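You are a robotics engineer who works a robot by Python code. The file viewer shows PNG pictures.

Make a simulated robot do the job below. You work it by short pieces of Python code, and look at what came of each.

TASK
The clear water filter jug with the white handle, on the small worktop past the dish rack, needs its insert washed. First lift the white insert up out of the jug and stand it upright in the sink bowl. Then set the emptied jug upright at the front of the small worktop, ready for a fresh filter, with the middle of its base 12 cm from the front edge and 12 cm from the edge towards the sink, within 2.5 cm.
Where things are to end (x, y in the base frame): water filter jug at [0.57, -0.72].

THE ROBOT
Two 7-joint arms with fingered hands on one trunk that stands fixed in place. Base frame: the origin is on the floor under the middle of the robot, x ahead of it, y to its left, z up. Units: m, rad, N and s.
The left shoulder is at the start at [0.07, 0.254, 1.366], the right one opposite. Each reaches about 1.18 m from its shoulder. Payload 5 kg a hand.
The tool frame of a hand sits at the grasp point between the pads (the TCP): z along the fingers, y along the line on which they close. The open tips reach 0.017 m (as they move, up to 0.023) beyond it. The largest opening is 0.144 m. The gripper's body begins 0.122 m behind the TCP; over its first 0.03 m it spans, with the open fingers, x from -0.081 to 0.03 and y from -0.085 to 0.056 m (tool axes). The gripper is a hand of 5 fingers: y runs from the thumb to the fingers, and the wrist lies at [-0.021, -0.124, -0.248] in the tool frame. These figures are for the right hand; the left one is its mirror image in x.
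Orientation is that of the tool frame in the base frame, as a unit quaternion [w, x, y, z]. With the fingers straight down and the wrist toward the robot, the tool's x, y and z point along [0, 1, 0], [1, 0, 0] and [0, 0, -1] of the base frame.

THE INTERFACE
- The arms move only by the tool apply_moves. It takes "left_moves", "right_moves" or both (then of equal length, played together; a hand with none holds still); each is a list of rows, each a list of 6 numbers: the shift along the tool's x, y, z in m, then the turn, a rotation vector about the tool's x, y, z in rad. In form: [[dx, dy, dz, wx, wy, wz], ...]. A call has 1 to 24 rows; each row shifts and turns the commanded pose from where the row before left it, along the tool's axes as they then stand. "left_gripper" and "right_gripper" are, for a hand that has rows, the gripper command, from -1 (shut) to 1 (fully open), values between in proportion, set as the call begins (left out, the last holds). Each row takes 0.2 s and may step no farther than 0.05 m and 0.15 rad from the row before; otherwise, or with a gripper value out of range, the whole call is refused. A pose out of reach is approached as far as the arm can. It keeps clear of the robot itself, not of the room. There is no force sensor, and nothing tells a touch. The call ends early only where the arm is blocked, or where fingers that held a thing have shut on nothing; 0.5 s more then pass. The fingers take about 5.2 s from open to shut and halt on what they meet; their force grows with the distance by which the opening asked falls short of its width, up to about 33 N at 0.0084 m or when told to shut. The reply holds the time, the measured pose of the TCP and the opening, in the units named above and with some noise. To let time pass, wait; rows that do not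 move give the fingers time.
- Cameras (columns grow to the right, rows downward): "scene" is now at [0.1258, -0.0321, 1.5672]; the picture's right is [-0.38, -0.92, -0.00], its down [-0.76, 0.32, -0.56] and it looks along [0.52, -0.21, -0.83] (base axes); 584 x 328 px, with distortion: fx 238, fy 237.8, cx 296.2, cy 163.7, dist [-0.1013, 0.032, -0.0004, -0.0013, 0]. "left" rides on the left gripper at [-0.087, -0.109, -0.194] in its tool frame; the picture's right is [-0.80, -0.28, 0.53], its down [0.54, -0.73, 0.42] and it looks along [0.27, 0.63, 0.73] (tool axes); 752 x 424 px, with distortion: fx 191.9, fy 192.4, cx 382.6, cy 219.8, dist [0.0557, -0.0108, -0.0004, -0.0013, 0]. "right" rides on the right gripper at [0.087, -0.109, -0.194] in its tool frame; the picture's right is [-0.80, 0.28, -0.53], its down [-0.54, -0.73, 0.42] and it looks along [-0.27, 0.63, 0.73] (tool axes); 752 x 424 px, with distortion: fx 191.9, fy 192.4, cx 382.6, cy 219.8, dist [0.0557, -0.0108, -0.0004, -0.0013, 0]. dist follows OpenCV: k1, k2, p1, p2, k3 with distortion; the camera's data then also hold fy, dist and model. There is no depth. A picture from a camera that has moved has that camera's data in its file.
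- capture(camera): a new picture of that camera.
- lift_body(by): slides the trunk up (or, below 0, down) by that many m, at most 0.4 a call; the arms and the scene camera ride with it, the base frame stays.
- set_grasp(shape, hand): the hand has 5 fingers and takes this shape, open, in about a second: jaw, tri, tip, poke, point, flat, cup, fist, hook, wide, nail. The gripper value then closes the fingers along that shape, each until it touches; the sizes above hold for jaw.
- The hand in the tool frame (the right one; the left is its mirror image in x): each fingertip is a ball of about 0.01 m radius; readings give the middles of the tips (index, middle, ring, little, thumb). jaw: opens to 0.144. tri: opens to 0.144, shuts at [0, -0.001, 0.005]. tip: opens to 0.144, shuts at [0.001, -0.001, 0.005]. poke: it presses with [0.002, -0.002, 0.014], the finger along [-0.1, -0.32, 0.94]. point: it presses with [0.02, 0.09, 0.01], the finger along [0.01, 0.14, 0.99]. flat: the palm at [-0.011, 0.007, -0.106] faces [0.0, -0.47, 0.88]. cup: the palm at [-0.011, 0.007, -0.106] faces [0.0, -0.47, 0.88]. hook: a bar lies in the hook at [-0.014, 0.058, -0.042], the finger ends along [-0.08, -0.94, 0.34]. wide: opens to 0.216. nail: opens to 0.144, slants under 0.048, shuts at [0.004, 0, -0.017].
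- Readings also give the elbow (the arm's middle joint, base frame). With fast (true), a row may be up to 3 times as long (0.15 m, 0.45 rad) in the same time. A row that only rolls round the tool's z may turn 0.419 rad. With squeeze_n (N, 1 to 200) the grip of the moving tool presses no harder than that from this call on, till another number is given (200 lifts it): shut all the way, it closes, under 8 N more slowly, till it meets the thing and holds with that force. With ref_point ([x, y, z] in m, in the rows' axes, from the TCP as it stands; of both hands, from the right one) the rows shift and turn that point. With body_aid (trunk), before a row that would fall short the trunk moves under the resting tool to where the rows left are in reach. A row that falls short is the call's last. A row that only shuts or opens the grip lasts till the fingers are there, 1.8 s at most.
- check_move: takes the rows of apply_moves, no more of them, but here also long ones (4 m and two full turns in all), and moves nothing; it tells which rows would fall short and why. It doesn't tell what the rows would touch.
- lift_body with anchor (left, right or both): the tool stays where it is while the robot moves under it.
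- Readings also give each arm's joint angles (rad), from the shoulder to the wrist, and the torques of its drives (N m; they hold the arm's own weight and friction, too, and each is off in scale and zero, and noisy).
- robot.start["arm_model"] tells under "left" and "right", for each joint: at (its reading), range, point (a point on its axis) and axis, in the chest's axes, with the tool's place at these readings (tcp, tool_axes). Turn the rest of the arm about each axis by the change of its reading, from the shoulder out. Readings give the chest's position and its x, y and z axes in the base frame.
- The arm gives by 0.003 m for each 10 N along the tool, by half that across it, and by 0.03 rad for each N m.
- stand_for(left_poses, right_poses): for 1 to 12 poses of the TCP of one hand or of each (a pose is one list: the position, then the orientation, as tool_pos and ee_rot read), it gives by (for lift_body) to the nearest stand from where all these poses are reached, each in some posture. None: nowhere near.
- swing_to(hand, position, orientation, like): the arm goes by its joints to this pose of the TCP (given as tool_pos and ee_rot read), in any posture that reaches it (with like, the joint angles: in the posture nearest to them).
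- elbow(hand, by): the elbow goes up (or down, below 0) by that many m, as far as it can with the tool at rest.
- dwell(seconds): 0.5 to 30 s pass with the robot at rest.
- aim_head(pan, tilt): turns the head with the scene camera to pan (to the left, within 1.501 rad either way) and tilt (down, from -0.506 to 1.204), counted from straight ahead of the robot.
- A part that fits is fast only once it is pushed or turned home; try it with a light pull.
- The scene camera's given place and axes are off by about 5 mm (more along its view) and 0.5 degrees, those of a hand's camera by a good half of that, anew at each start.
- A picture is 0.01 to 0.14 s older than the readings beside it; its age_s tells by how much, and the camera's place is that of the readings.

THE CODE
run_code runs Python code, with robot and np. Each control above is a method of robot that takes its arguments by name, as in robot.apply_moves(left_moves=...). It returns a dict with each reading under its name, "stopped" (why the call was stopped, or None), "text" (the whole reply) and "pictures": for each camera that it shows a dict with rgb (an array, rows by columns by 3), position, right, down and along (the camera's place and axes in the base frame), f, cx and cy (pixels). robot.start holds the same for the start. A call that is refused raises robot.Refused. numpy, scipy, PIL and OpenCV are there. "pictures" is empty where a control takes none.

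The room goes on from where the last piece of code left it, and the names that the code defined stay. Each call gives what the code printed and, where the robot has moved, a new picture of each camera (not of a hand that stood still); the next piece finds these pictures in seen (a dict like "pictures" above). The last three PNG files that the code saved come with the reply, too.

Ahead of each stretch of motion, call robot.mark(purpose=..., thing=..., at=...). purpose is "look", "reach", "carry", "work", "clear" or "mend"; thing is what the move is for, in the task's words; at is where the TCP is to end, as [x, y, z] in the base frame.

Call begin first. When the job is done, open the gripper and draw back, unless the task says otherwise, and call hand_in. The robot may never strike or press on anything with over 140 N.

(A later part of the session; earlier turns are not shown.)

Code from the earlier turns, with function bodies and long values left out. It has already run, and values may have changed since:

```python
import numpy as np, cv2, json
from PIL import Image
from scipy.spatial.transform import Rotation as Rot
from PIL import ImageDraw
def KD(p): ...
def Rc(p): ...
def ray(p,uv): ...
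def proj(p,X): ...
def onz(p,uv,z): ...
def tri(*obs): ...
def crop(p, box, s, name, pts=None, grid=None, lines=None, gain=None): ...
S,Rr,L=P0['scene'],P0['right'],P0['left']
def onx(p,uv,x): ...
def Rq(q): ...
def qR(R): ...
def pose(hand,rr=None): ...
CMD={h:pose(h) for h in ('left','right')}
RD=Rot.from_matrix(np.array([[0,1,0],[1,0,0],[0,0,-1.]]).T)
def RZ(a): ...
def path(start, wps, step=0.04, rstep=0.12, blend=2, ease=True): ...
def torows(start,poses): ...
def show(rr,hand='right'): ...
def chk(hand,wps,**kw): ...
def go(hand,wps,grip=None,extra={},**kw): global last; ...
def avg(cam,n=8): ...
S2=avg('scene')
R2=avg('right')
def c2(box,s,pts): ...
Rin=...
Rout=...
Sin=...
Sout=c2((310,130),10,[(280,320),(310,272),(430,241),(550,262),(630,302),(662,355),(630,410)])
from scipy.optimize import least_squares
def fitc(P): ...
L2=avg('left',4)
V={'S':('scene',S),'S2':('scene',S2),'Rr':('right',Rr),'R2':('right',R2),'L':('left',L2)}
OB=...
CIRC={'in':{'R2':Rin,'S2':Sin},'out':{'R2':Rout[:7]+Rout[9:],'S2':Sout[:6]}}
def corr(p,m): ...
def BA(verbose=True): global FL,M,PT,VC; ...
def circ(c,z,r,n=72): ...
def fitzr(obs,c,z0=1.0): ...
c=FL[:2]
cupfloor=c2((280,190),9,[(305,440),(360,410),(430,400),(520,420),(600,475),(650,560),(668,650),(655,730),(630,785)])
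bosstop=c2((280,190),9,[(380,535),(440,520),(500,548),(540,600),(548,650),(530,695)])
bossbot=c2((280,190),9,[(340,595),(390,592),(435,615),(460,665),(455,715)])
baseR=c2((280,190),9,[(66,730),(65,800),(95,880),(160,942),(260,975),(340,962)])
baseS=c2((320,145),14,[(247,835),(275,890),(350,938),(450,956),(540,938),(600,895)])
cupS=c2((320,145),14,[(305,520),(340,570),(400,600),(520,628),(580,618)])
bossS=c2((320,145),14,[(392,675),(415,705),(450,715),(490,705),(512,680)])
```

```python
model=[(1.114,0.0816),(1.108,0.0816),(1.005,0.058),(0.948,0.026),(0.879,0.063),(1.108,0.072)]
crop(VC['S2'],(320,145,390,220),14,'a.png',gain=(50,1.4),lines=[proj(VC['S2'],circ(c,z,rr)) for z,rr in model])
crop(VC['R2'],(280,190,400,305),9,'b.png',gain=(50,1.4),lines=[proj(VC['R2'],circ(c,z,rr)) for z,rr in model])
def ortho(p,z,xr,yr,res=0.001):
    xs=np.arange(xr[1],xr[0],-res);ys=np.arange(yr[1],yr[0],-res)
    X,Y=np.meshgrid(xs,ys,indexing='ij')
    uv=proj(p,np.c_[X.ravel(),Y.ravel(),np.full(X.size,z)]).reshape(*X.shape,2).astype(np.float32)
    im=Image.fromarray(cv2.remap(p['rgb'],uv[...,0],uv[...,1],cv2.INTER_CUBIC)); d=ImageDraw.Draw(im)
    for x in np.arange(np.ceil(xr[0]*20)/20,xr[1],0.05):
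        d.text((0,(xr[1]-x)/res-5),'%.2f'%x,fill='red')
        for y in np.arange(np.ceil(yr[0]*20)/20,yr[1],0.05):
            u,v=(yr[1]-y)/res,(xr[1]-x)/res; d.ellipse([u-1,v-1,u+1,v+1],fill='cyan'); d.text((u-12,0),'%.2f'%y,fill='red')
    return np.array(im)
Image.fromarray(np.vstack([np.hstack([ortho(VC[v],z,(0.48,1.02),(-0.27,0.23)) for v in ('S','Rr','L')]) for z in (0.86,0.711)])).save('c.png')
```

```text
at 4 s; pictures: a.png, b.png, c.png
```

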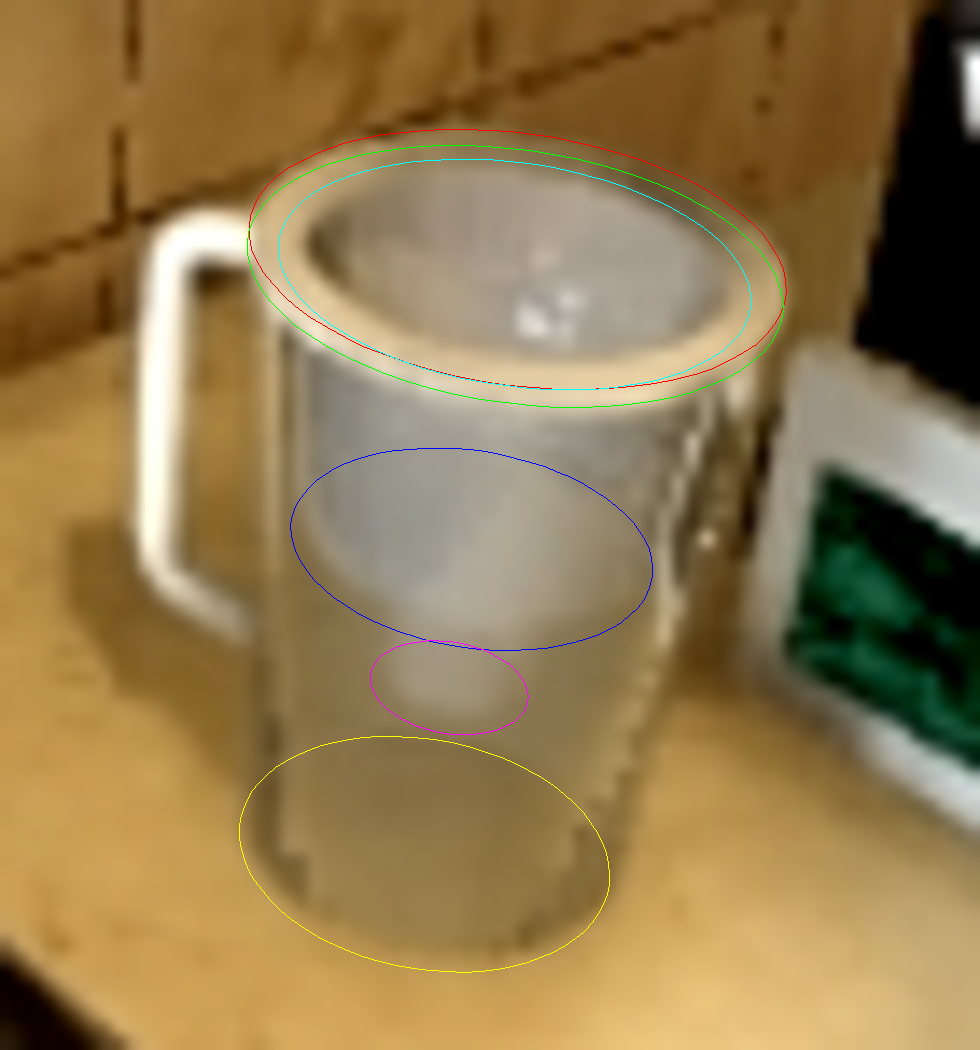

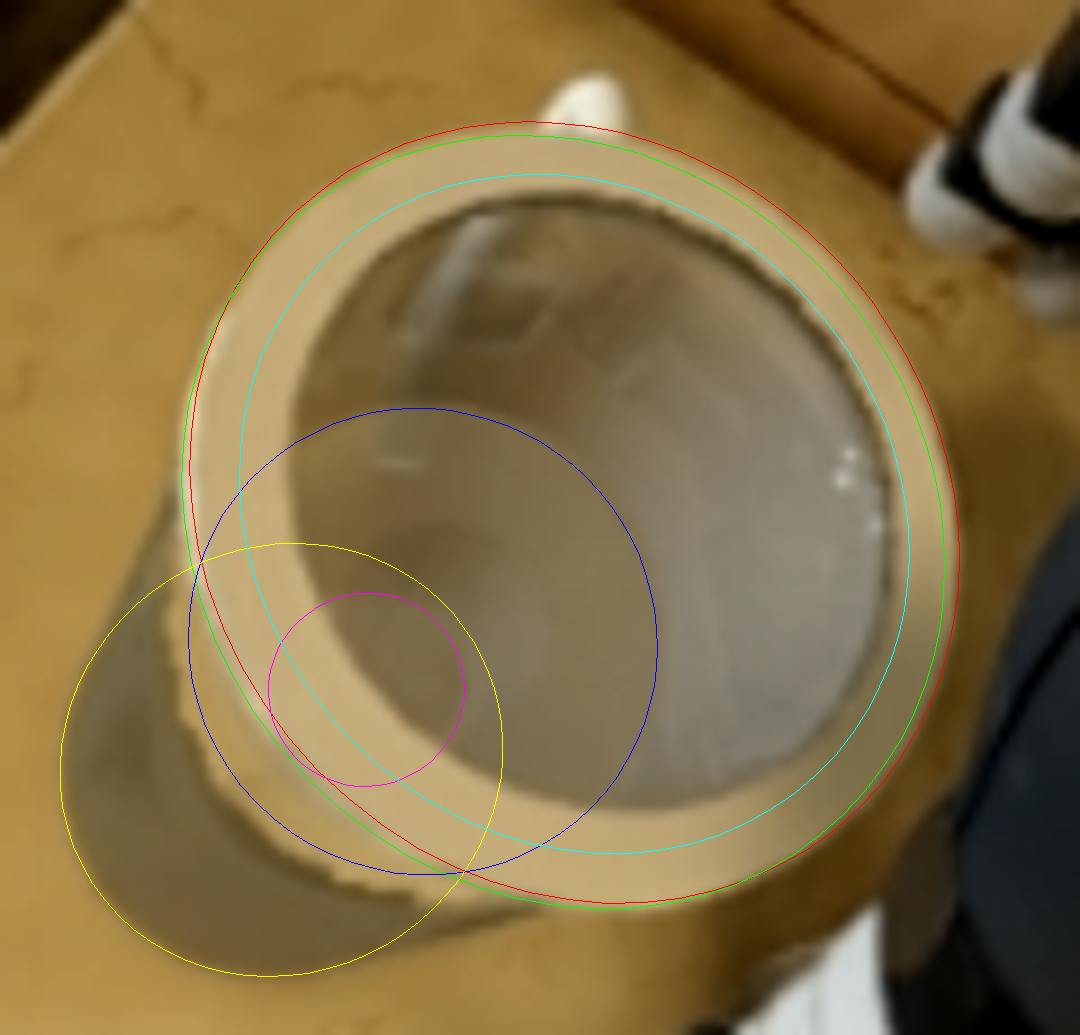

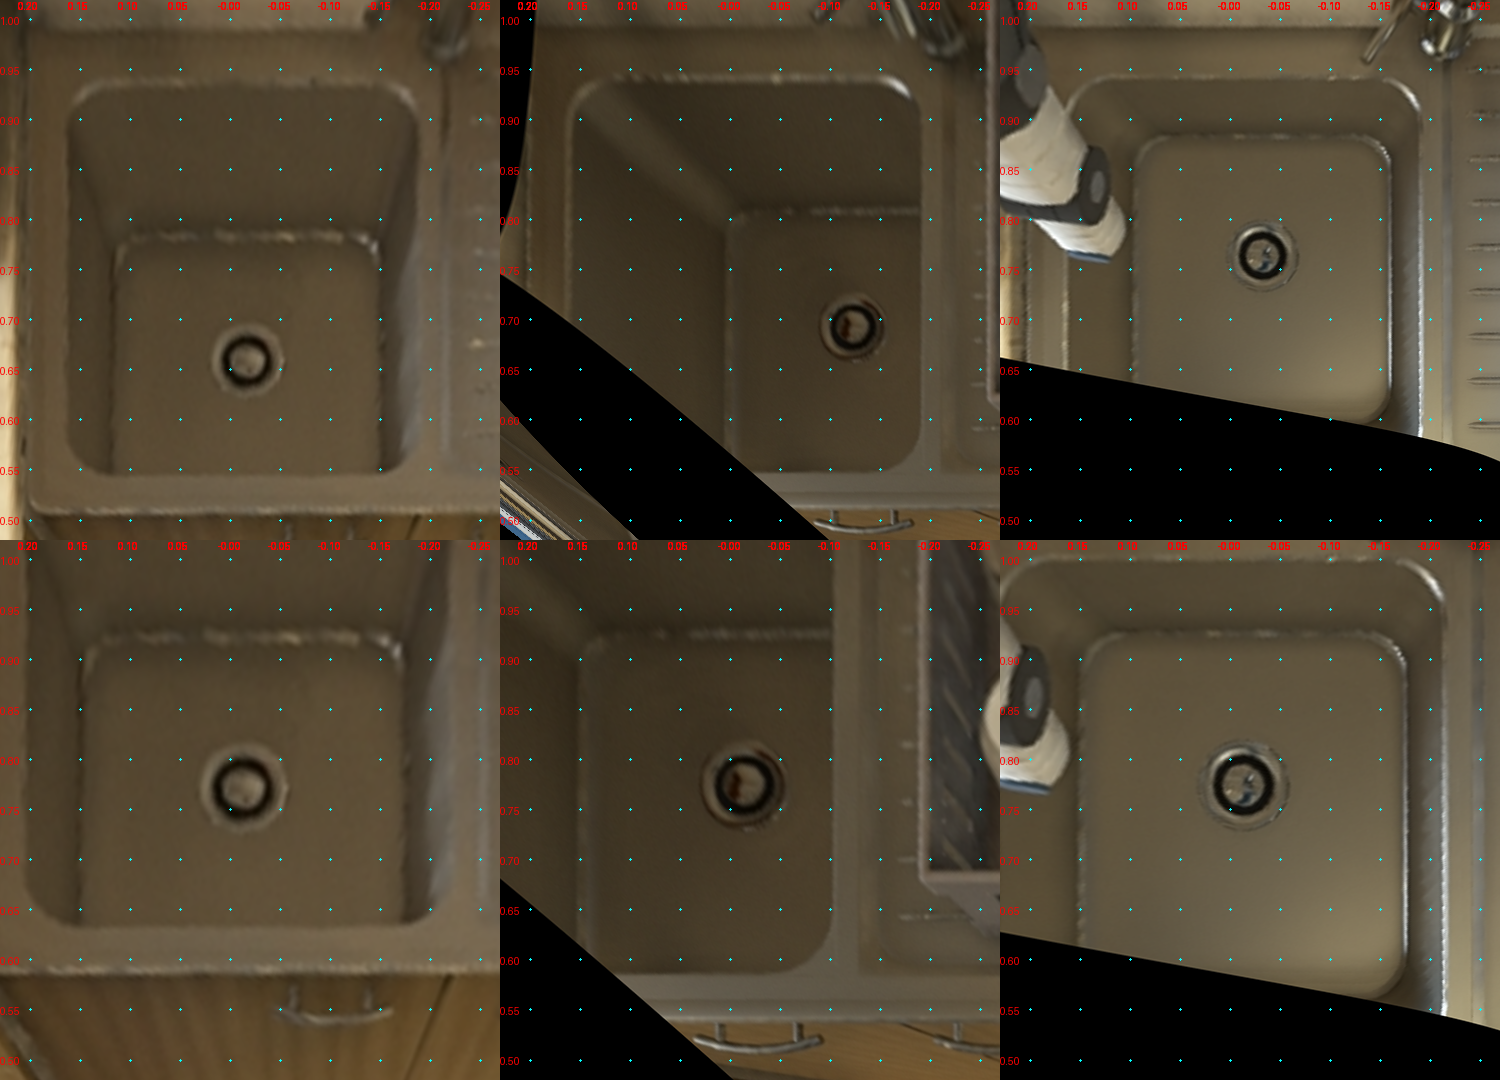

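```python
RG=RZ(-28)*RD
cg=np.r_[c,0]+RG.apply([0.006,0,0])
print(cg)
w=[([cg[0],cg[1],1.145],RG)]
print(chk('right',w))
robot.mark(purpose="reach",thing="white insert",at=[float(cg[0]),float(cg[1]),1.104])
last=robot.set_grasp(shape='wide',hand='right'); show(last)
r=go('right',w,grip=0.82,step=0.03)
S3=avg('scene',4);R3=avg('right',4)
S3c=corr(S3,M['scene']);R3c=corr(R3,M['right'])
crop(S3c,(310,100,410,220),9,'a.png',lines=[proj(S3c,circ(c,z,rr)) for z,rr in model[:1]])
crop(R3c,(290,180,450,380),6,'b.png',lines=[proj(R3c,circ(c,z,rr)) for z,rr in [(1.114,0.0816),(1.114,0.0653)]])
```

```text
[ 0.72268271 -0.77042477  0.        ]
every row is in reach
right fingertips at the last pose, as now bent (base frame): [[0.797, -0.798, 1.144], [0.786, -0.821, 1.143], [0.776, -0.842, 1.149], [0.763, -0.86, 1.176], [0.648, -0.729, 1.145]]
t 5.1 stopped None
  tool_pos [0.6587, -0.7972, 1.2234]
  ee_rot [0.002, 0.707, 0.708, 0.001]
  grip_width 0.2134
  fingertips [[0.0092, 0.1167, -0.024], [-0.0158, 0.1155, -0.0216], [-0.0382, 0.1165, -0.0277], [-0.0643, 0.1096, -0.0518], [-0.0009, -0.1193, -0.0217]]
  joint angles [-0.351, 2.405, -0.555, 1.419, 0.257, 0.576, 2.042]
  joint torques [24.44, 36.11, 6.45, -12.97, 0.88, -0.75, -0.07]
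  elbow [0.2135, -0.5801, 1.6685]
  chest [0.0073, -0.0046, 1.3652]
rows 6 err [-0.003   0.0016  0.0027] [-0.003 -0.002  0.003]
t 7.6 stopped None
  tool_pos [0.7197, -0.7688, 1.1477]
  ee_rot [0.002, 0.858, 0.514, 0.0]
  grip_width 0.1967
  fingertips [[0.0086, 0.1078, -0.0151], [-0.0162, 0.1074, -0.0141], [-0.0389, 0.1091, -0.0187], [-0.0636, 0.1031, -0.0459], [0.0, -0.1098, -0.0151]]
  joint angles [-0.599, 2.562, -0.485, 1.513, 0.161, 0.197, 2.712]
  joint torques [31.11, 27.62, 1.61, -13.25, -0.04, -1.85, -0.11]
  elbow [0.3121, -0.5258, 1.666]
  chest [0.0087, -0.004, 1.3652]
at 8 s; pictures: scene, right, a.png, b.png
```

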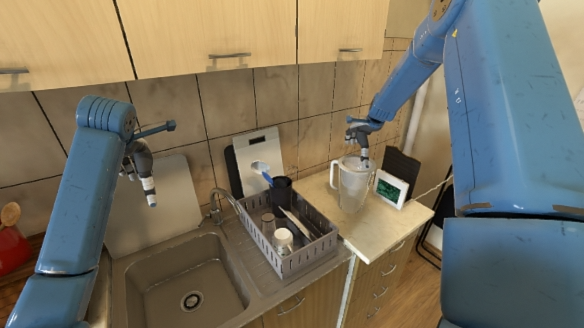

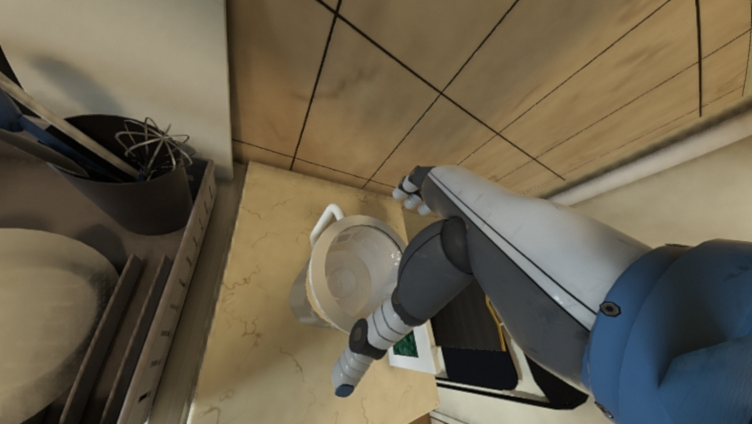

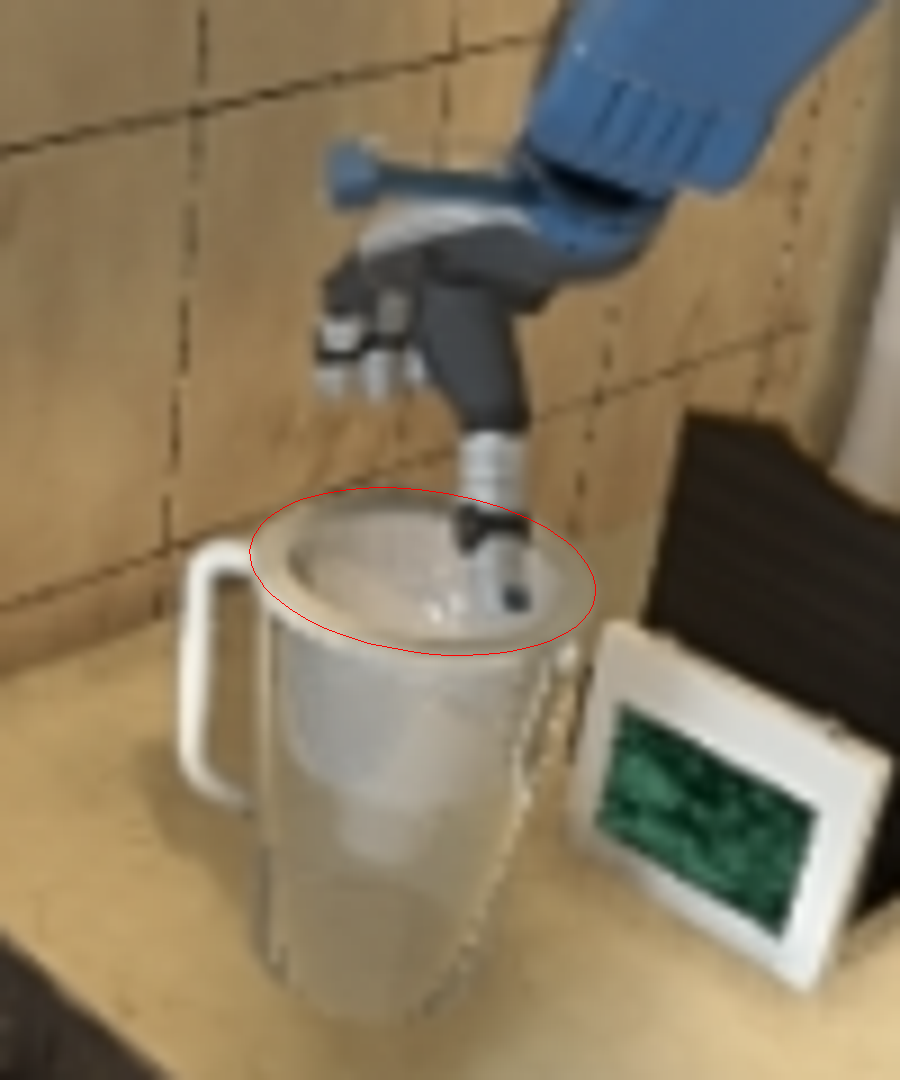

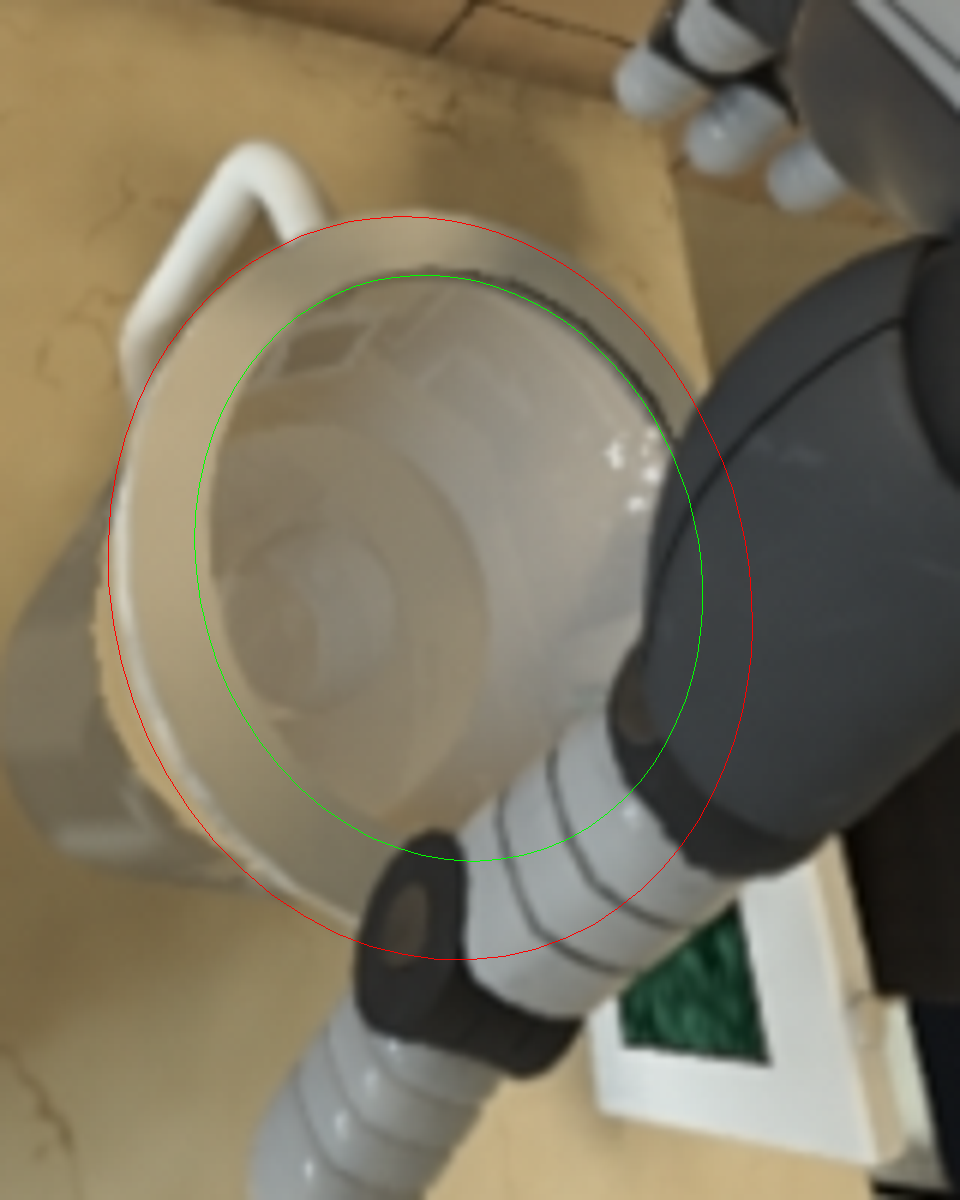

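```python
rr=robot.capture(camera='right'); show(rr)
R3=avg('right',6);R3c=corr(R3,M['right'])
print({k:proj(R3c,PT[k])[0].round(1).tolist() for k in PT})
tp,tR=pose('right',rr)
tips=tp+tR.apply(rr['right_fingertips'])
print(proj(R3c,tips),proj(R3,tips))
crop(R3c,(200,0,510,200),4,'a.png',grid=10,pts=proj(R3c,list(PT.values())))
crop(R3c,(310,290,450,410),8,'b.png',grid=10,pts=np.r_[proj(R3c,list(PT.values())),proj(R3c,tips)])
crop(R3c,(285,180,440,340),7,'c.png',gain=(60,1.6),pts=proj(R3c,tips))
```

```text
Traceback (most recent call last):
  File "code16", line 2, in <module>
    rr=robot.capture(camera='right'); show(rr)
                                      ~~~~^^^^
  File "code7", line 34, in show
    print('t',rr['time_s'],'stopped',rr['stopped'])
              ~~^^^^^^^^^^
KeyError: 'time_s'
at 8 s; pictures: none, as the robot has not moved
```

```python
print(rr.keys(),rr['text'])
R3=avg('right',6);R3c=corr(R3,M['right'])
print({k:proj(R3c,PT[k])[0].round(1).tolist() for k in PT})
tp,tR=pose('right')
print('cam in tool',tR.inv().apply(R3['position']-tp))
tips=tp+tR.apply(last['right_fingertips'])
print(proj(R3c,tips),proj(R3,tips))
crop(R3c,(200,0,510,200),4,'a.png',grid=10,pts=proj(R3c,list(PT.values())))
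crop(R3c,(310,290,450,410),8,'b.png',grid=10,pts=np.r_[proj(R3c,list(PT.values())),proj(R3c,tips)])
crop(R3c,(285,180,440,340),7,'c.png',gain=(60,1.6),pts=proj(R3c,tips))
```

```text
dict_keys(['stopped', 'text', 'taken', 'pictures']) taken
{'t1': [397837.1, 318221.9], 't2': [102.1, -131.0], 't3': [333.8, 14.9], 't4': [439.3, 93.8], 'b3': [292.9, 158.3], 'disp': [78.3, -84.1], 'dispBL': [42.9, -74.4], 'cFL': [163.9, 554.3], 'cFR': [440.0, 405.4], 'cBL': [247.7, 161.8], 'p1': [392.6, 355.5], 'p2': [416.7, 358.0], 'drain': [4923.8, -232.1], 'rBL': [-50.4, 104.3], 'rFL': [73221.1, -30020.4], 'rFR': [111.9, 454.5], 'mug': [110.3, 292.0]}
cam in tool [ 0.08645483 -0.10852577 -0.19555158]
[[399.50603886 195.49799856]
 [411.32580301 205.15994232]
 [424.28109924 211.11031266]
 [448.75518775 214.69959148]
 [346.72613402 376.60592459]] [[400.59302702 194.40783304]
 [412.5745616  204.25817686]
 [425.72338967 210.32746524]
 [450.69345075 213.98600397]
 [346.53394926 379.97785319]]
at 8 s; pictures: a.png, b.png, c.png
```

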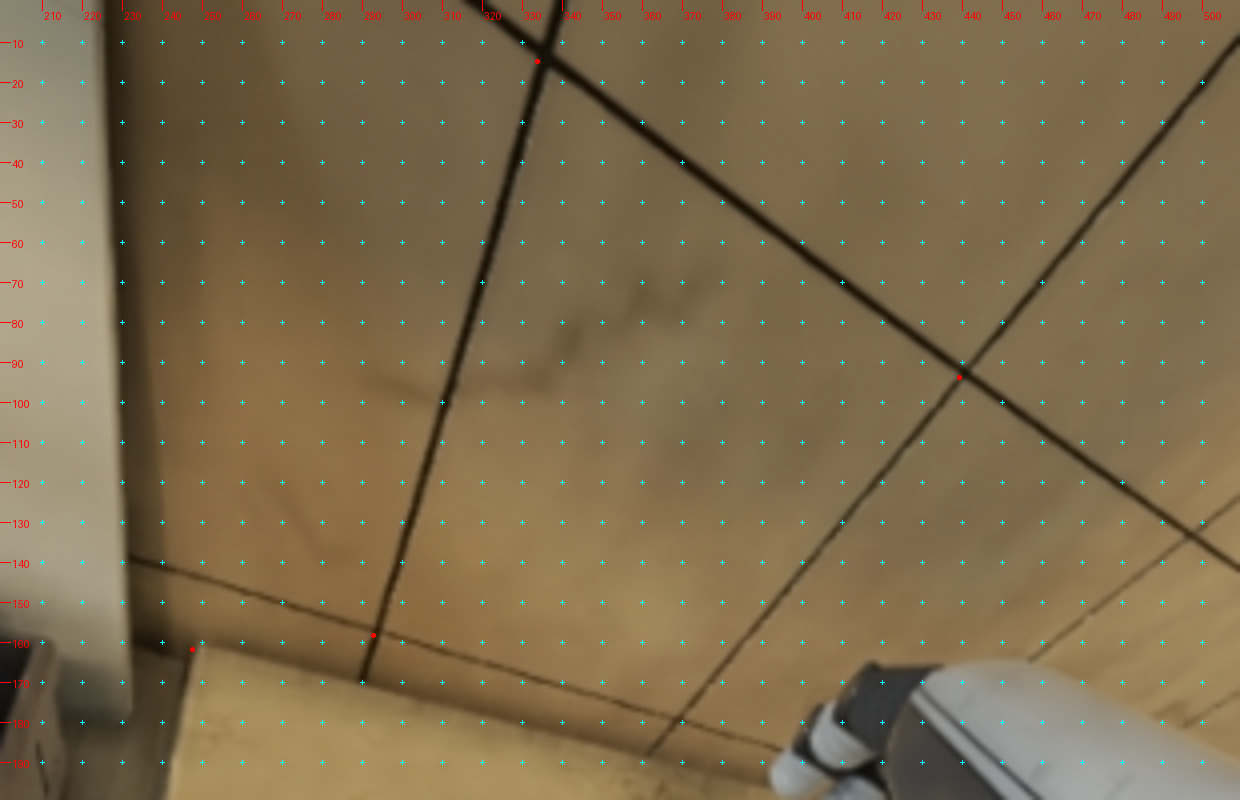

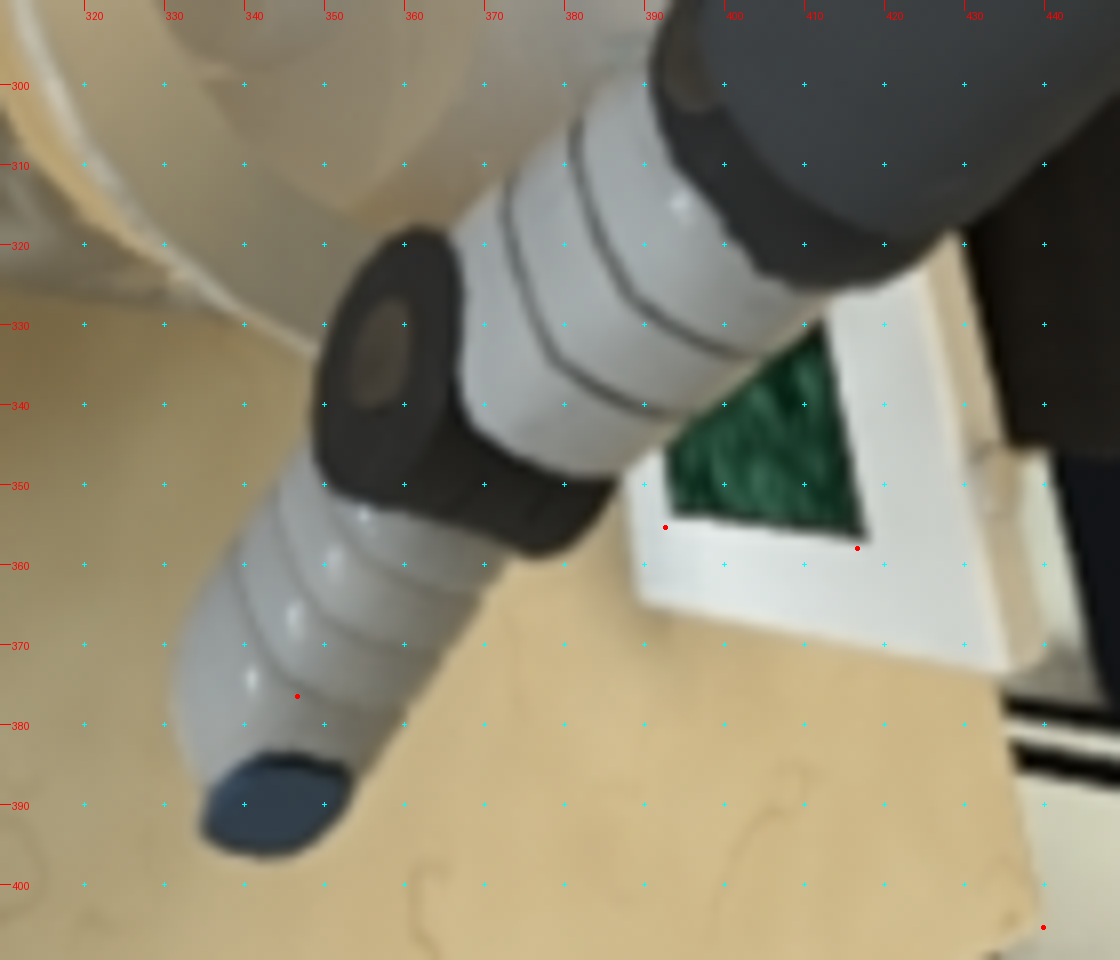

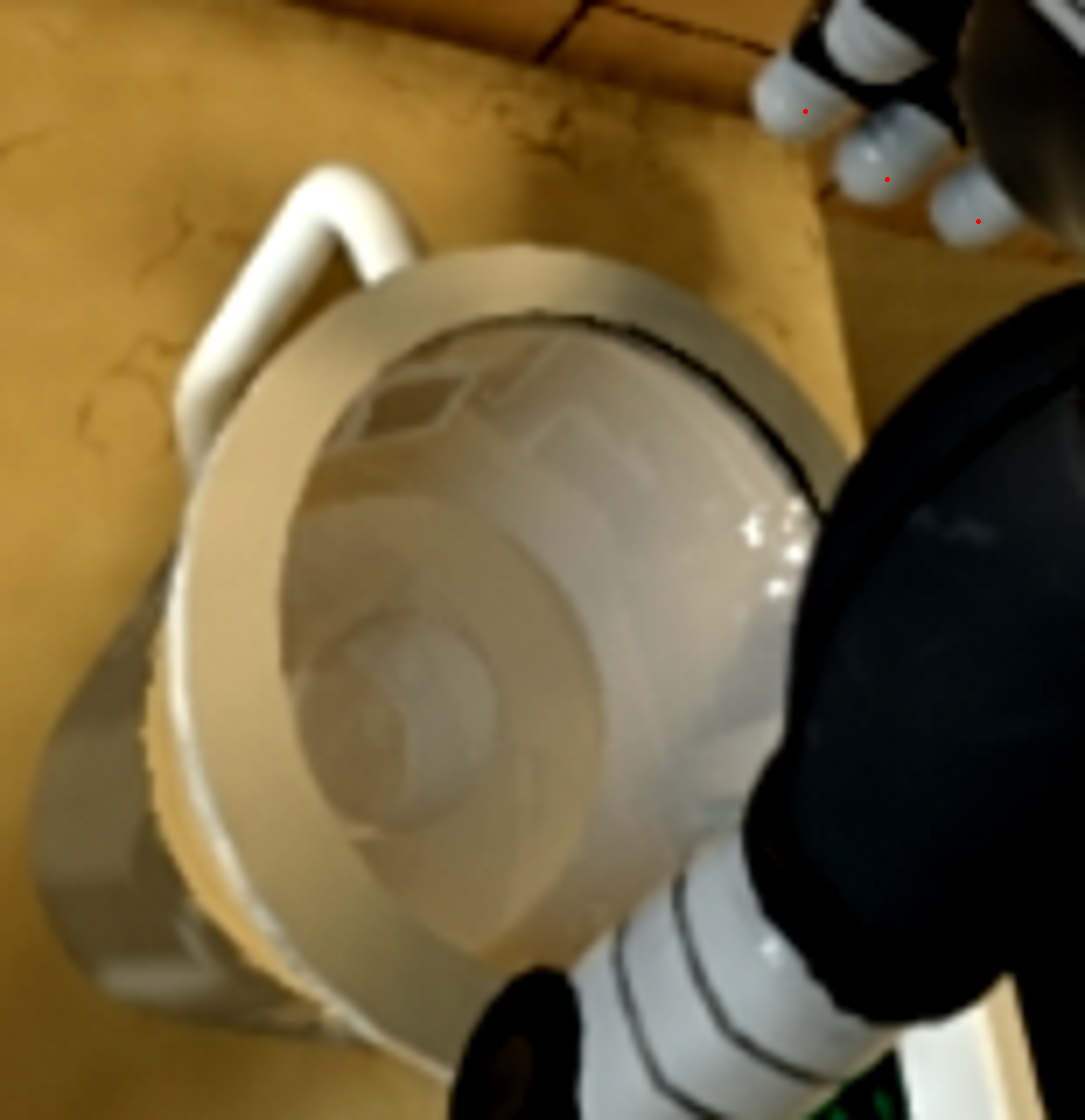

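```python
V['R3']=('right',R3)
for k,u in {'t3':(336,13.6),'t4':(440.4,92.4),'b3':(293.7,157.2),'cBL':(248.7,160.3),'p1':(393.3,353.8),'p2':(418.2,357.2),'cFR':(440.3,403.8)}.items(): OB[k]['R3']=u
CIRC['in']['R3']=c2((285,180),7,[(540,311),(640,328),(740,392),(810,485),(440,335),(350,402),(295,505),(278,610),(295,730),(345,835),(415,915),(490,965)])
CIRC['out']['R3']=c2((285,180),7,[(520,243),(640,262),(750,332),(835,435),(430,258),(320,318),(230,425),(189,560),(189,690),(225,820),(300,955),(400,1040)])
import inspect
def BA(verbose=True,ve=(.0012,.003)):
    global M,VC,PT,FL,E
    cams=['scene','right','left'];vn=list(V);pn=list(OB)
    X0=[tri(*[(V[v][1],u) for v,u in OB[k].items()])[0] for k in pn]
    x0=np.r_[np.zeros(18+6*len(vn)),np.ravel(X0),0.714,-0.774,1.122,0.063,0.08]
    def un(x):
        m=dict(zip(cams,x[:18].reshape(3,6)));e=dict(zip(vn,x[18:18+6*len(vn)].reshape(-1,6)))
        return m,e,{v:corr(V[v][1],m[V[v][0]]+e[v]) for v in vn},dict(zip(pn,x[18+6*len(vn):-5].reshape(-1,3))),x[-5:]
    def f(x):
        m,e,vc,pt,c=un(x);res=[]
        for k in cams: res+=list(m[k]/(np.array([.004,.004,.006,.007,.007,.007])*(1 if k=='scene' else .6)))
        for v in vn: res+=list(e[v]/np.array([ve[0]]*3+[ve[1]]*3)*(2 if v[0]=='S' else 1))
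        for v in vn:
            ks=[k for k in pn if v in OB[k]]
            if ks: res+=list(((proj(vc[v],[pt[k] for k in ks])-np.array([OB[k][v] for k in ks]))/0.4).ravel())
        for k,rad in (('in',c[3]),('out',c[4])):
            for v,U in CIRC[k].items():
                for u in U: res.append((np.linalg.norm(onz(vc[v],u,c[2])[:2]-c[:2])-rad)/(0.002 if v[0]=='S' else 0.001))
        T=[pt[k] for k in('t1','t2','t3','t4')]
        res+=[(t[2]-T[0][2])/.001 for t in T[1:]]+[(t[0]-T[0][0])/.001 for t in T[1:]+[pt['b3']]]+[(pt['b3'][1]-pt['t3'][1])/.001]
        res+=[(pt['cFL'][2]-pt[k][2])/.001 for k in('cFR','cBL')]
        res+=list(((proj(corr(R3,m['right']),tips[[0,1,2,4]])-np.array([(398,193.8),(410,203),(423,209.3),(345.5,378.5)]))/2).ravel())
        return np.array(res)
    s=least_squares(f,x0,loss='soft_l1',x_scale=0.01)
    M,E,VC,PT,FL=un(s.x)
    sd=np.sqrt(np.diag(np.linalg.inv(s.jac.T@s.jac)))
    print('cost',s.cost,len(s.fun));print({k:v.round(4) for k,v in M.items()});print({k:v.round(4) for k,v in E.items()});print('flange',FL.round(4),sd[-5:].round(4))
    if verbose:
        for k in pn: print(k,PT[k].round(4),{v:(proj(VC[v],PT[k])[0]-u).round(1).tolist() for v,u in OB[k].items()})
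BA()
c=FL[:2]
cf3=c2((285,180),7,[(300,515),(380,493),(470,512),(560,590),(603,700),(595,800),(545,890)])
bt3=c2((285,180),7,[(320,655),(370,615),(430,613),(480,660),(498,720),(480,790),(420,830)])
bb3=c2((285,180),7,[(345,672),(385,695),(408,745),(400,800)])
print('cup floor',fitzr([(VC['R2'],cupfloor),(VC['R3'],cf3)],c),'boss top',fitzr([(VC['R2'],bosstop),(VC['R3'],bt3)],c),'boss bot',fitzr([(VC['R2'],bossbot),(VC['R3'],bb3)],c))
for z in (1.112,1.115,1.118): print(z,fitc([onz(corr(R3,M['right']),u,z) for u in CIRC['in']['R3']]))
```

```text
cost 46.18412107994661 268
{'scene': array([ 0.0042, -0.0007, -0.0002, -0.0096,  0.0004, -0.006 ]), 'right': array([ 0.0012,  0.0009, -0.0025,  0.0016,  0.0043,  0.0022]), 'left': array([ 0.0001, -0.0001,  0.0047,  0.0022,  0.0001, -0.0021])}
{'S': array([ 0.0002, -0.    ,  0.0001, -0.0003,  0.0004, -0.0001]), 'S2': array([-0.0001,  0.    , -0.0001,  0.    , -0.0004, -0.0001]), 'Rr': array([ 0.0004, -0.0006, -0.0004,  0.0003, -0.0006, -0.0009]), 'R2': array([ 0.0008,  0.0007, -0.0002,  0.0013,  0.0012,  0.0019]), 'L': array([ 0.    , -0.    ,  0.0003,  0.001 ,  0.0001, -0.001 ]), 'R3': array([-0.0019,  0.0002, -0.    , -0.0006,  0.0003, -0.0003])}
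flange [ 0.7213 -0.7793  1.1125  0.0656  0.0815] [0.0018 0.0019 0.0027 0.0004 0.0005]
t1 [ 1.05  -0.257  1.227] {'S2': [-0.0, 0.2], 'L': [0.1, 0.1]}
t2 [ 1.0499 -0.4758  1.2264] {'S2': [0.2, -0.1], 'Rr': [-0.1, -0.2], 'R2': [0.1, -0.0]}
t3 [ 1.0499 -0.6971  1.2268] {'S2': [-0.1, -0.1], 'Rr': [0.0, 0.2], 'R2': [0.0, 0.1], 'R3': [-0.1, -0.1]}
t4 [ 1.0501 -0.9171  1.227 ] {'S2': [0.2, -0.1], 'Rr': [-0.0, -0.2], 'R2': [-0.0, -0.1], 'R3': [0.0, 0.2]}
b3 [ 1.0497 -0.6969  0.9263] {'S2': [0.0, 0.8], 'Rr': [0.1, -0.0], 'R2': [0.2, -0.4], 'S': [-0.1, 0.3], 'R3': [0.1, -0.0]}
disp [ 1.0352 -0.4648  1.1796] {'S2': [-0.1, 0.0], 'Rr': [0.0, 0.2], 'R2': [0.0, -0.1]}
dispBL [ 1.032  -0.4267  1.1653] {'S2': [0.2, 0.3], 'Rr': [-0.2, 0.3], 'R2': [-0.1, -0.1], 'L': [-0.2, -0.2], 'S': [0.2, -0.0]}
cFL [ 0.4529 -0.6105  0.8738] {'S': [0.0, -0.3], 'S2': [-0.0, 0.0], 'Rr': [-0.0, 0.0], 'R2': [-0.0, 0.0]}
cFR [ 0.4524 -1.0813  0.8741] {'S': [0.0, 0.8], 'S2': [-0.0, 0.4], 'Rr': [0.1, -0.2], 'R3': [0.2, -0.0]}
cBL [ 1.0458 -0.6064  0.8736] {'Rr': [0.2, -0.1], 'R2': [-0.2, -0.2], 'R3': [0.1, 0.1]}
p1 [ 0.5788 -0.9419  0.9025] {'S': [-0.2, -0.0], 'S2': [0.0, -0.1], 'Rr': [-0.2, 0.2], 'R2': [0.0, -0.2], 'R3': [0.1, 0.1]}
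p2 [ 0.5793 -0.94    0.9877] {'S': [-0.2, -0.5], 'S2': [-0.2, -0.0], 'Rr': [0.2, 0.3], 'R2': [-0.1, 0.3], 'R3': [-0.3, -0.2]}
drain [ 0.7767 -0.0132  0.7066] {'S': [0.6, -0.0], 'S2': [-0.3, -0.1], 'Rr': [-0.2, 0.1], 'L': [0.0, -0.3]}
rBL [ 0.9521 -0.3094  0.9623] {'S': [-0.8, 0.0], 'S2': [0.5, -0.1], 'Rr': [0.1, -0.5], 'R2': [0.1, 0.1], 'L': [0.1, 0.4]}
rFL [ 0.578  -0.3109  0.9673] {'S': [0.7, 0.2], 'S2': [-0.1, 0.2], 'Rr': [0.1, -0.2]}
rFR [ 0.5804 -0.5607  0.9574] {'S': [0.2, 0.1], 'S2': [0.4, 0.8], 'Rr': [0.1, -0.5], 'R2': [-0.0, -0.0]}
mug [ 0.6767 -0.374   0.9629] {'S': [-0.0, -0.5], 'S2': [-0.1, 0.1], 'Rr': [-0.1, 0.2]}
cup floor (array([1.0086, 0.0583]), 0.001) boss top (array([1.0052, 0.0271]), 0.0008) boss bot (array([0.9502, 0.025 ]), 0.0008)
1.112 (array([ 0.7218, -0.7817,  0.066 ]), 0.0003)
1.115 (array([ 0.7211, -0.7798,  0.0651]), 0.0003)
1.118 (array([ 0.7203, -0.778 ,  0.0643]), 0.0003)
at 8 s; pictures: none, as the robot has not moved
```

```python
c=np.array([0.7213,-0.779])
cg=np.r_[c,1.106]+RG.apply([0.006,0,0])
CMD['right']=pose('right')
robot.mark(purpose="reach",thing="white insert",at=[float(x) for x in cg])
r=go('right',[(cg,RG)],step=0.018)
err=np.array(r['right_tool_pos'])-cg
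if r['stopped'] is None and np.abs(err).max()<0.003:
    last=robot.apply_moves(right_moves=[[0]*6],right_gripper=0.38,squeeze_n=16); show(last)
S4=corr(avg('scene',4),M['scene']);R4=corr(avg('right',4),M['right'])
crop(S4,(310,110,410,220),9,'a.png',lines=[proj(S4,circ(c,1.114,0.0815))])
crop(R4,(290,180,450,380),6,'b.png',lines=[proj(R4,circ(c,z,rr)) for z,rr in [(1.114,0.0815),(1.114,0.0653)]])
```

```text
rows 4 err [0.004  0.0007 0.0043] [ 0.004 -0.002  0.003]
t 9.0 stopped None
  tool_pos [0.7281, -0.773, 1.1103]
  ee_rot [-0.001, 0.858, 0.514, -0.002]
  grip_width 0.1966
  fingertips [[0.0086, 0.1078, -0.0151], [-0.0162, 0.1074, -0.0141], [-0.0389, 0.1091, -0.0187], [-0.0636, 0.1031, -0.0459], [0.0, -0.1098, -0.0151]]
  joint angles [-0.67, 2.522, -0.443, 1.478, 0.169, 0.169, 2.693]
  joint torques [32.94, 26.78, 1.57, -12.24, -0.18, -1.96, -0.12]
  elbow [0.3243, -0.5382, 1.6405]
  chest [0.009, -0.0039, 1.3651]
at 9 s; pictures: scene, right, a.png, b.png
```

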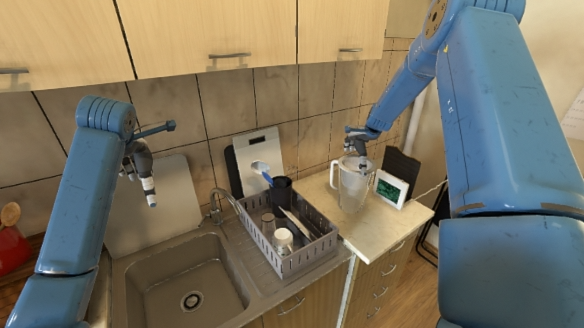

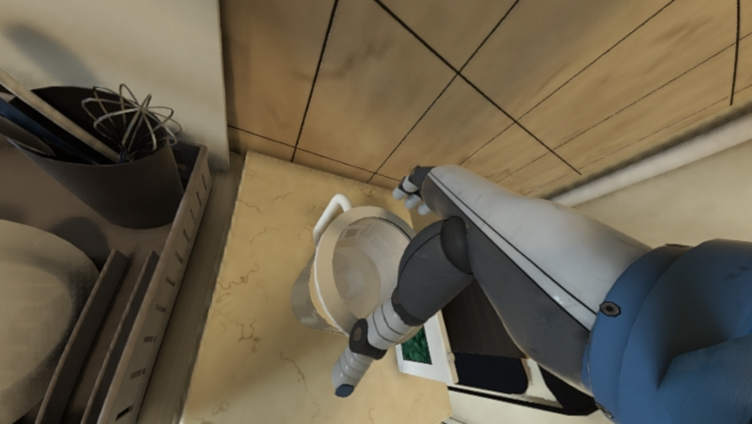

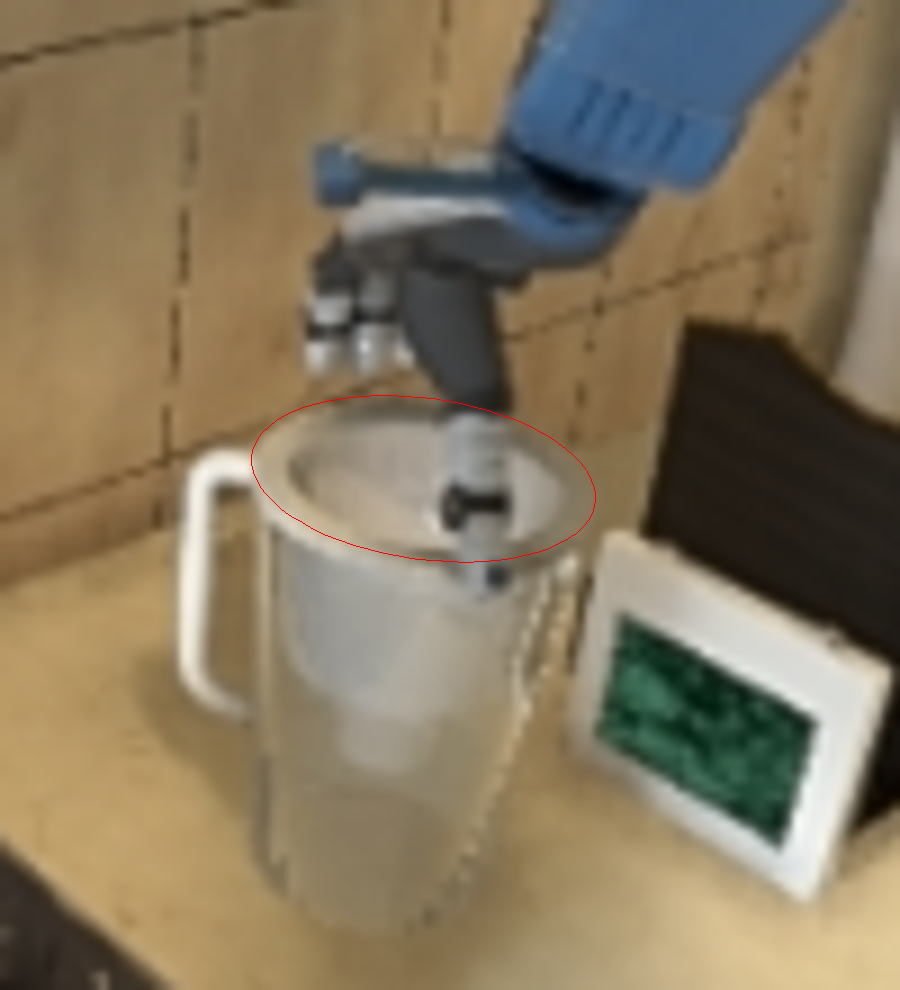

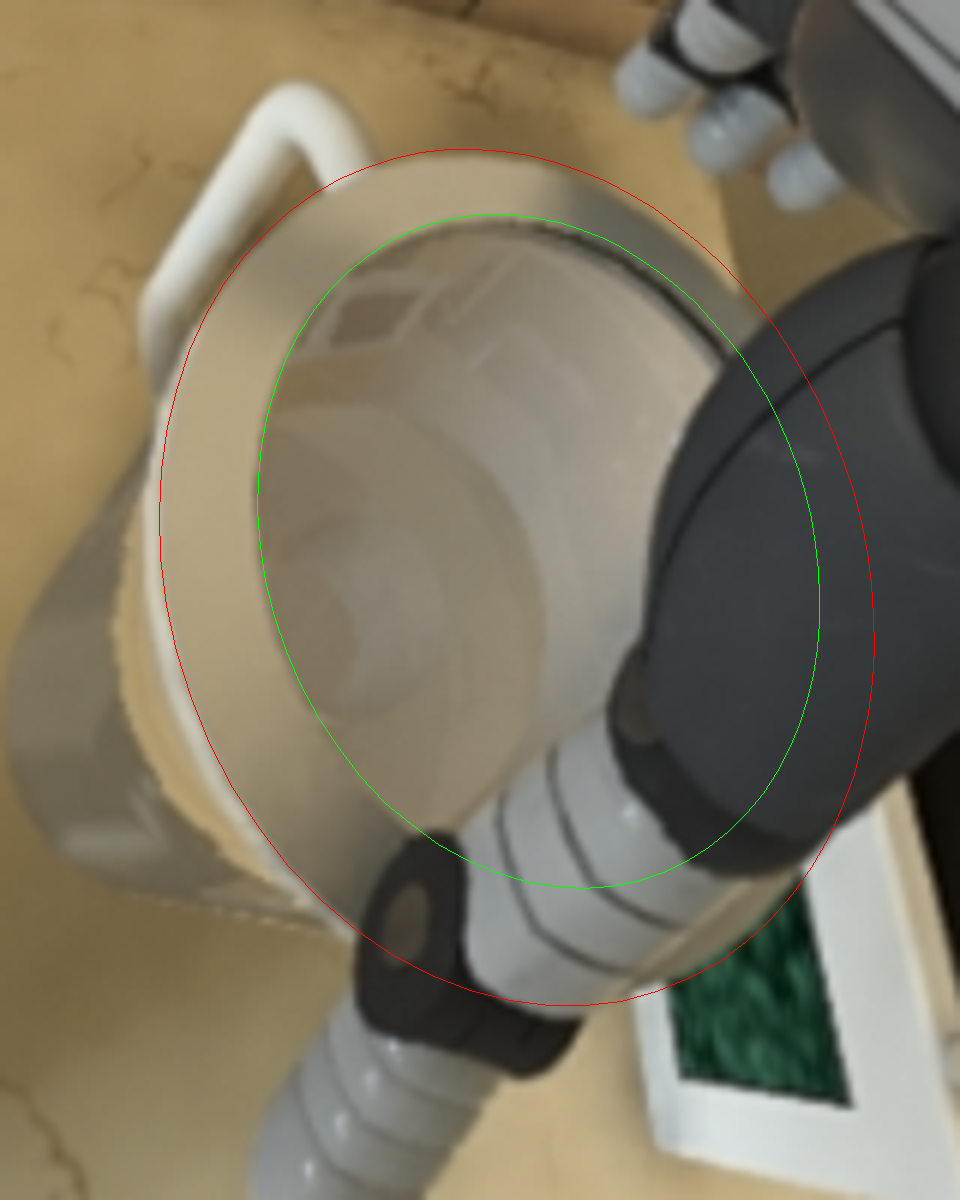

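```python
def camtool(p,rd):
    tp,tR=pose('right',rd); return tR.inv().apply(p['position']-tp),(tR.inv()*Rot.from_matrix(Rc(p)))
ct=camtool(Rr,robot.start);print(ct[0],ct[1].as_rotvec())
CT=(np.array([0.087,-0.109,-0.1945]),ct[1])
def toolnow(p):
    R=Rot.from_matrix(Rc(p))*CT[1].inv(); return p['position']-R.apply(CT[0]),R
for i in range(4):
    p=robot.capture(camera='right')['pictures']['right']; t=toolnow(p); print(p['position'],t[0].round(4),(RG.inv()*t[1]).as_rotvec().round(4))
in4=c2((290,180),6,[(490,219),(590,237),(670,290),(730,350),(400,240),(310,320),(265,420),(254,520),(275,640),(330,745),(400,825)])
for z in (1.108,1.111,1.114,1.117): print(z,fitc([onz(R4,u,z) for u in in4]))
```

```text
[ 0.08717661 -0.10887661 -0.19542309] [-0.61143935  0.79938112  2.48351322]
[ 0.6728 -0.6454  1.3017] [ 0.7277 -0.7734  1.1071] [ 0.0026 -0.0019 -0.0008]
[ 0.6728 -0.6454  1.3017] [ 0.7277 -0.7734  1.1071] [ 0.0026 -0.0019 -0.0008]
[ 0.6728 -0.6454  1.3017] [ 0.7277 -0.7734  1.1071] [ 0.0026 -0.0019 -0.0008]
[ 0.6728 -0.6454  1.3017] [ 0.7277 -0.7734  1.1071] [ 0.0026 -0.0019 -0.0008]
1.108 (array([ 0.7219, -0.7821,  0.0669]), 0.0003)
1.111 (array([ 0.7211, -0.78  ,  0.0659]), 0.0003)
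1.114 (array([ 0.7203, -0.7779,  0.0648]), 0.0003)
1.117 (array([ 0.7196, -0.7759,  0.0638]), 0.0003)
at 9 s; pictures: none, as the robot has not moved
```

```python
last=robot.apply_moves(right_moves=[[-0.001,-0.0035,0,0,0,0]]+[[0]*6]*6,right_gripper=0.38,squeeze_n=16); show(last)
S4=corr(avg('scene',4),M['scene']);p=avg('right',4);R4=corr(p,M['right']);print(toolnow(p)[0])
crop(S4,(310,110,410,220),9,'a.png',lines=[proj(S4,circ(c,1.113,0.0815))])
crop(R4,(290,180,450,380),6,'b.png',lines=[proj(R4,circ(c,z,rr)) for z,rr in [(1.113,0.0815),(1.113,0.0653)]])
```

```text
t 10.8 stopped None
  tool_pos [0.7242, -0.7733, 1.1092]
  ee_rot [-0.001, 0.858, 0.514, -0.001]
  grip_width 0.1595
  fingertips [[0.0086, 0.0889, 0.0008], [-0.0161, 0.0897, 0.0017], [-0.039, 0.0843, 0.0003], [-0.0606, 0.0793, -0.0255], [0.002, -0.0911, -0.0027]]
  joint angles [-0.661, 2.52, -0.447, 1.489, 0.168, 0.162, 2.688]
  joint torques [30.92, 26.91, 1.63, -12.12, -0.1, -1.64, -0.08]
  elbow [0.3217, -0.5384, 1.6404]
  chest [0.0088, -0.0038, 1.3652]
[ 0.72374199 -0.77332466  1.10747581]
at 11 s; pictures: scene, right, a.png, b.png
```

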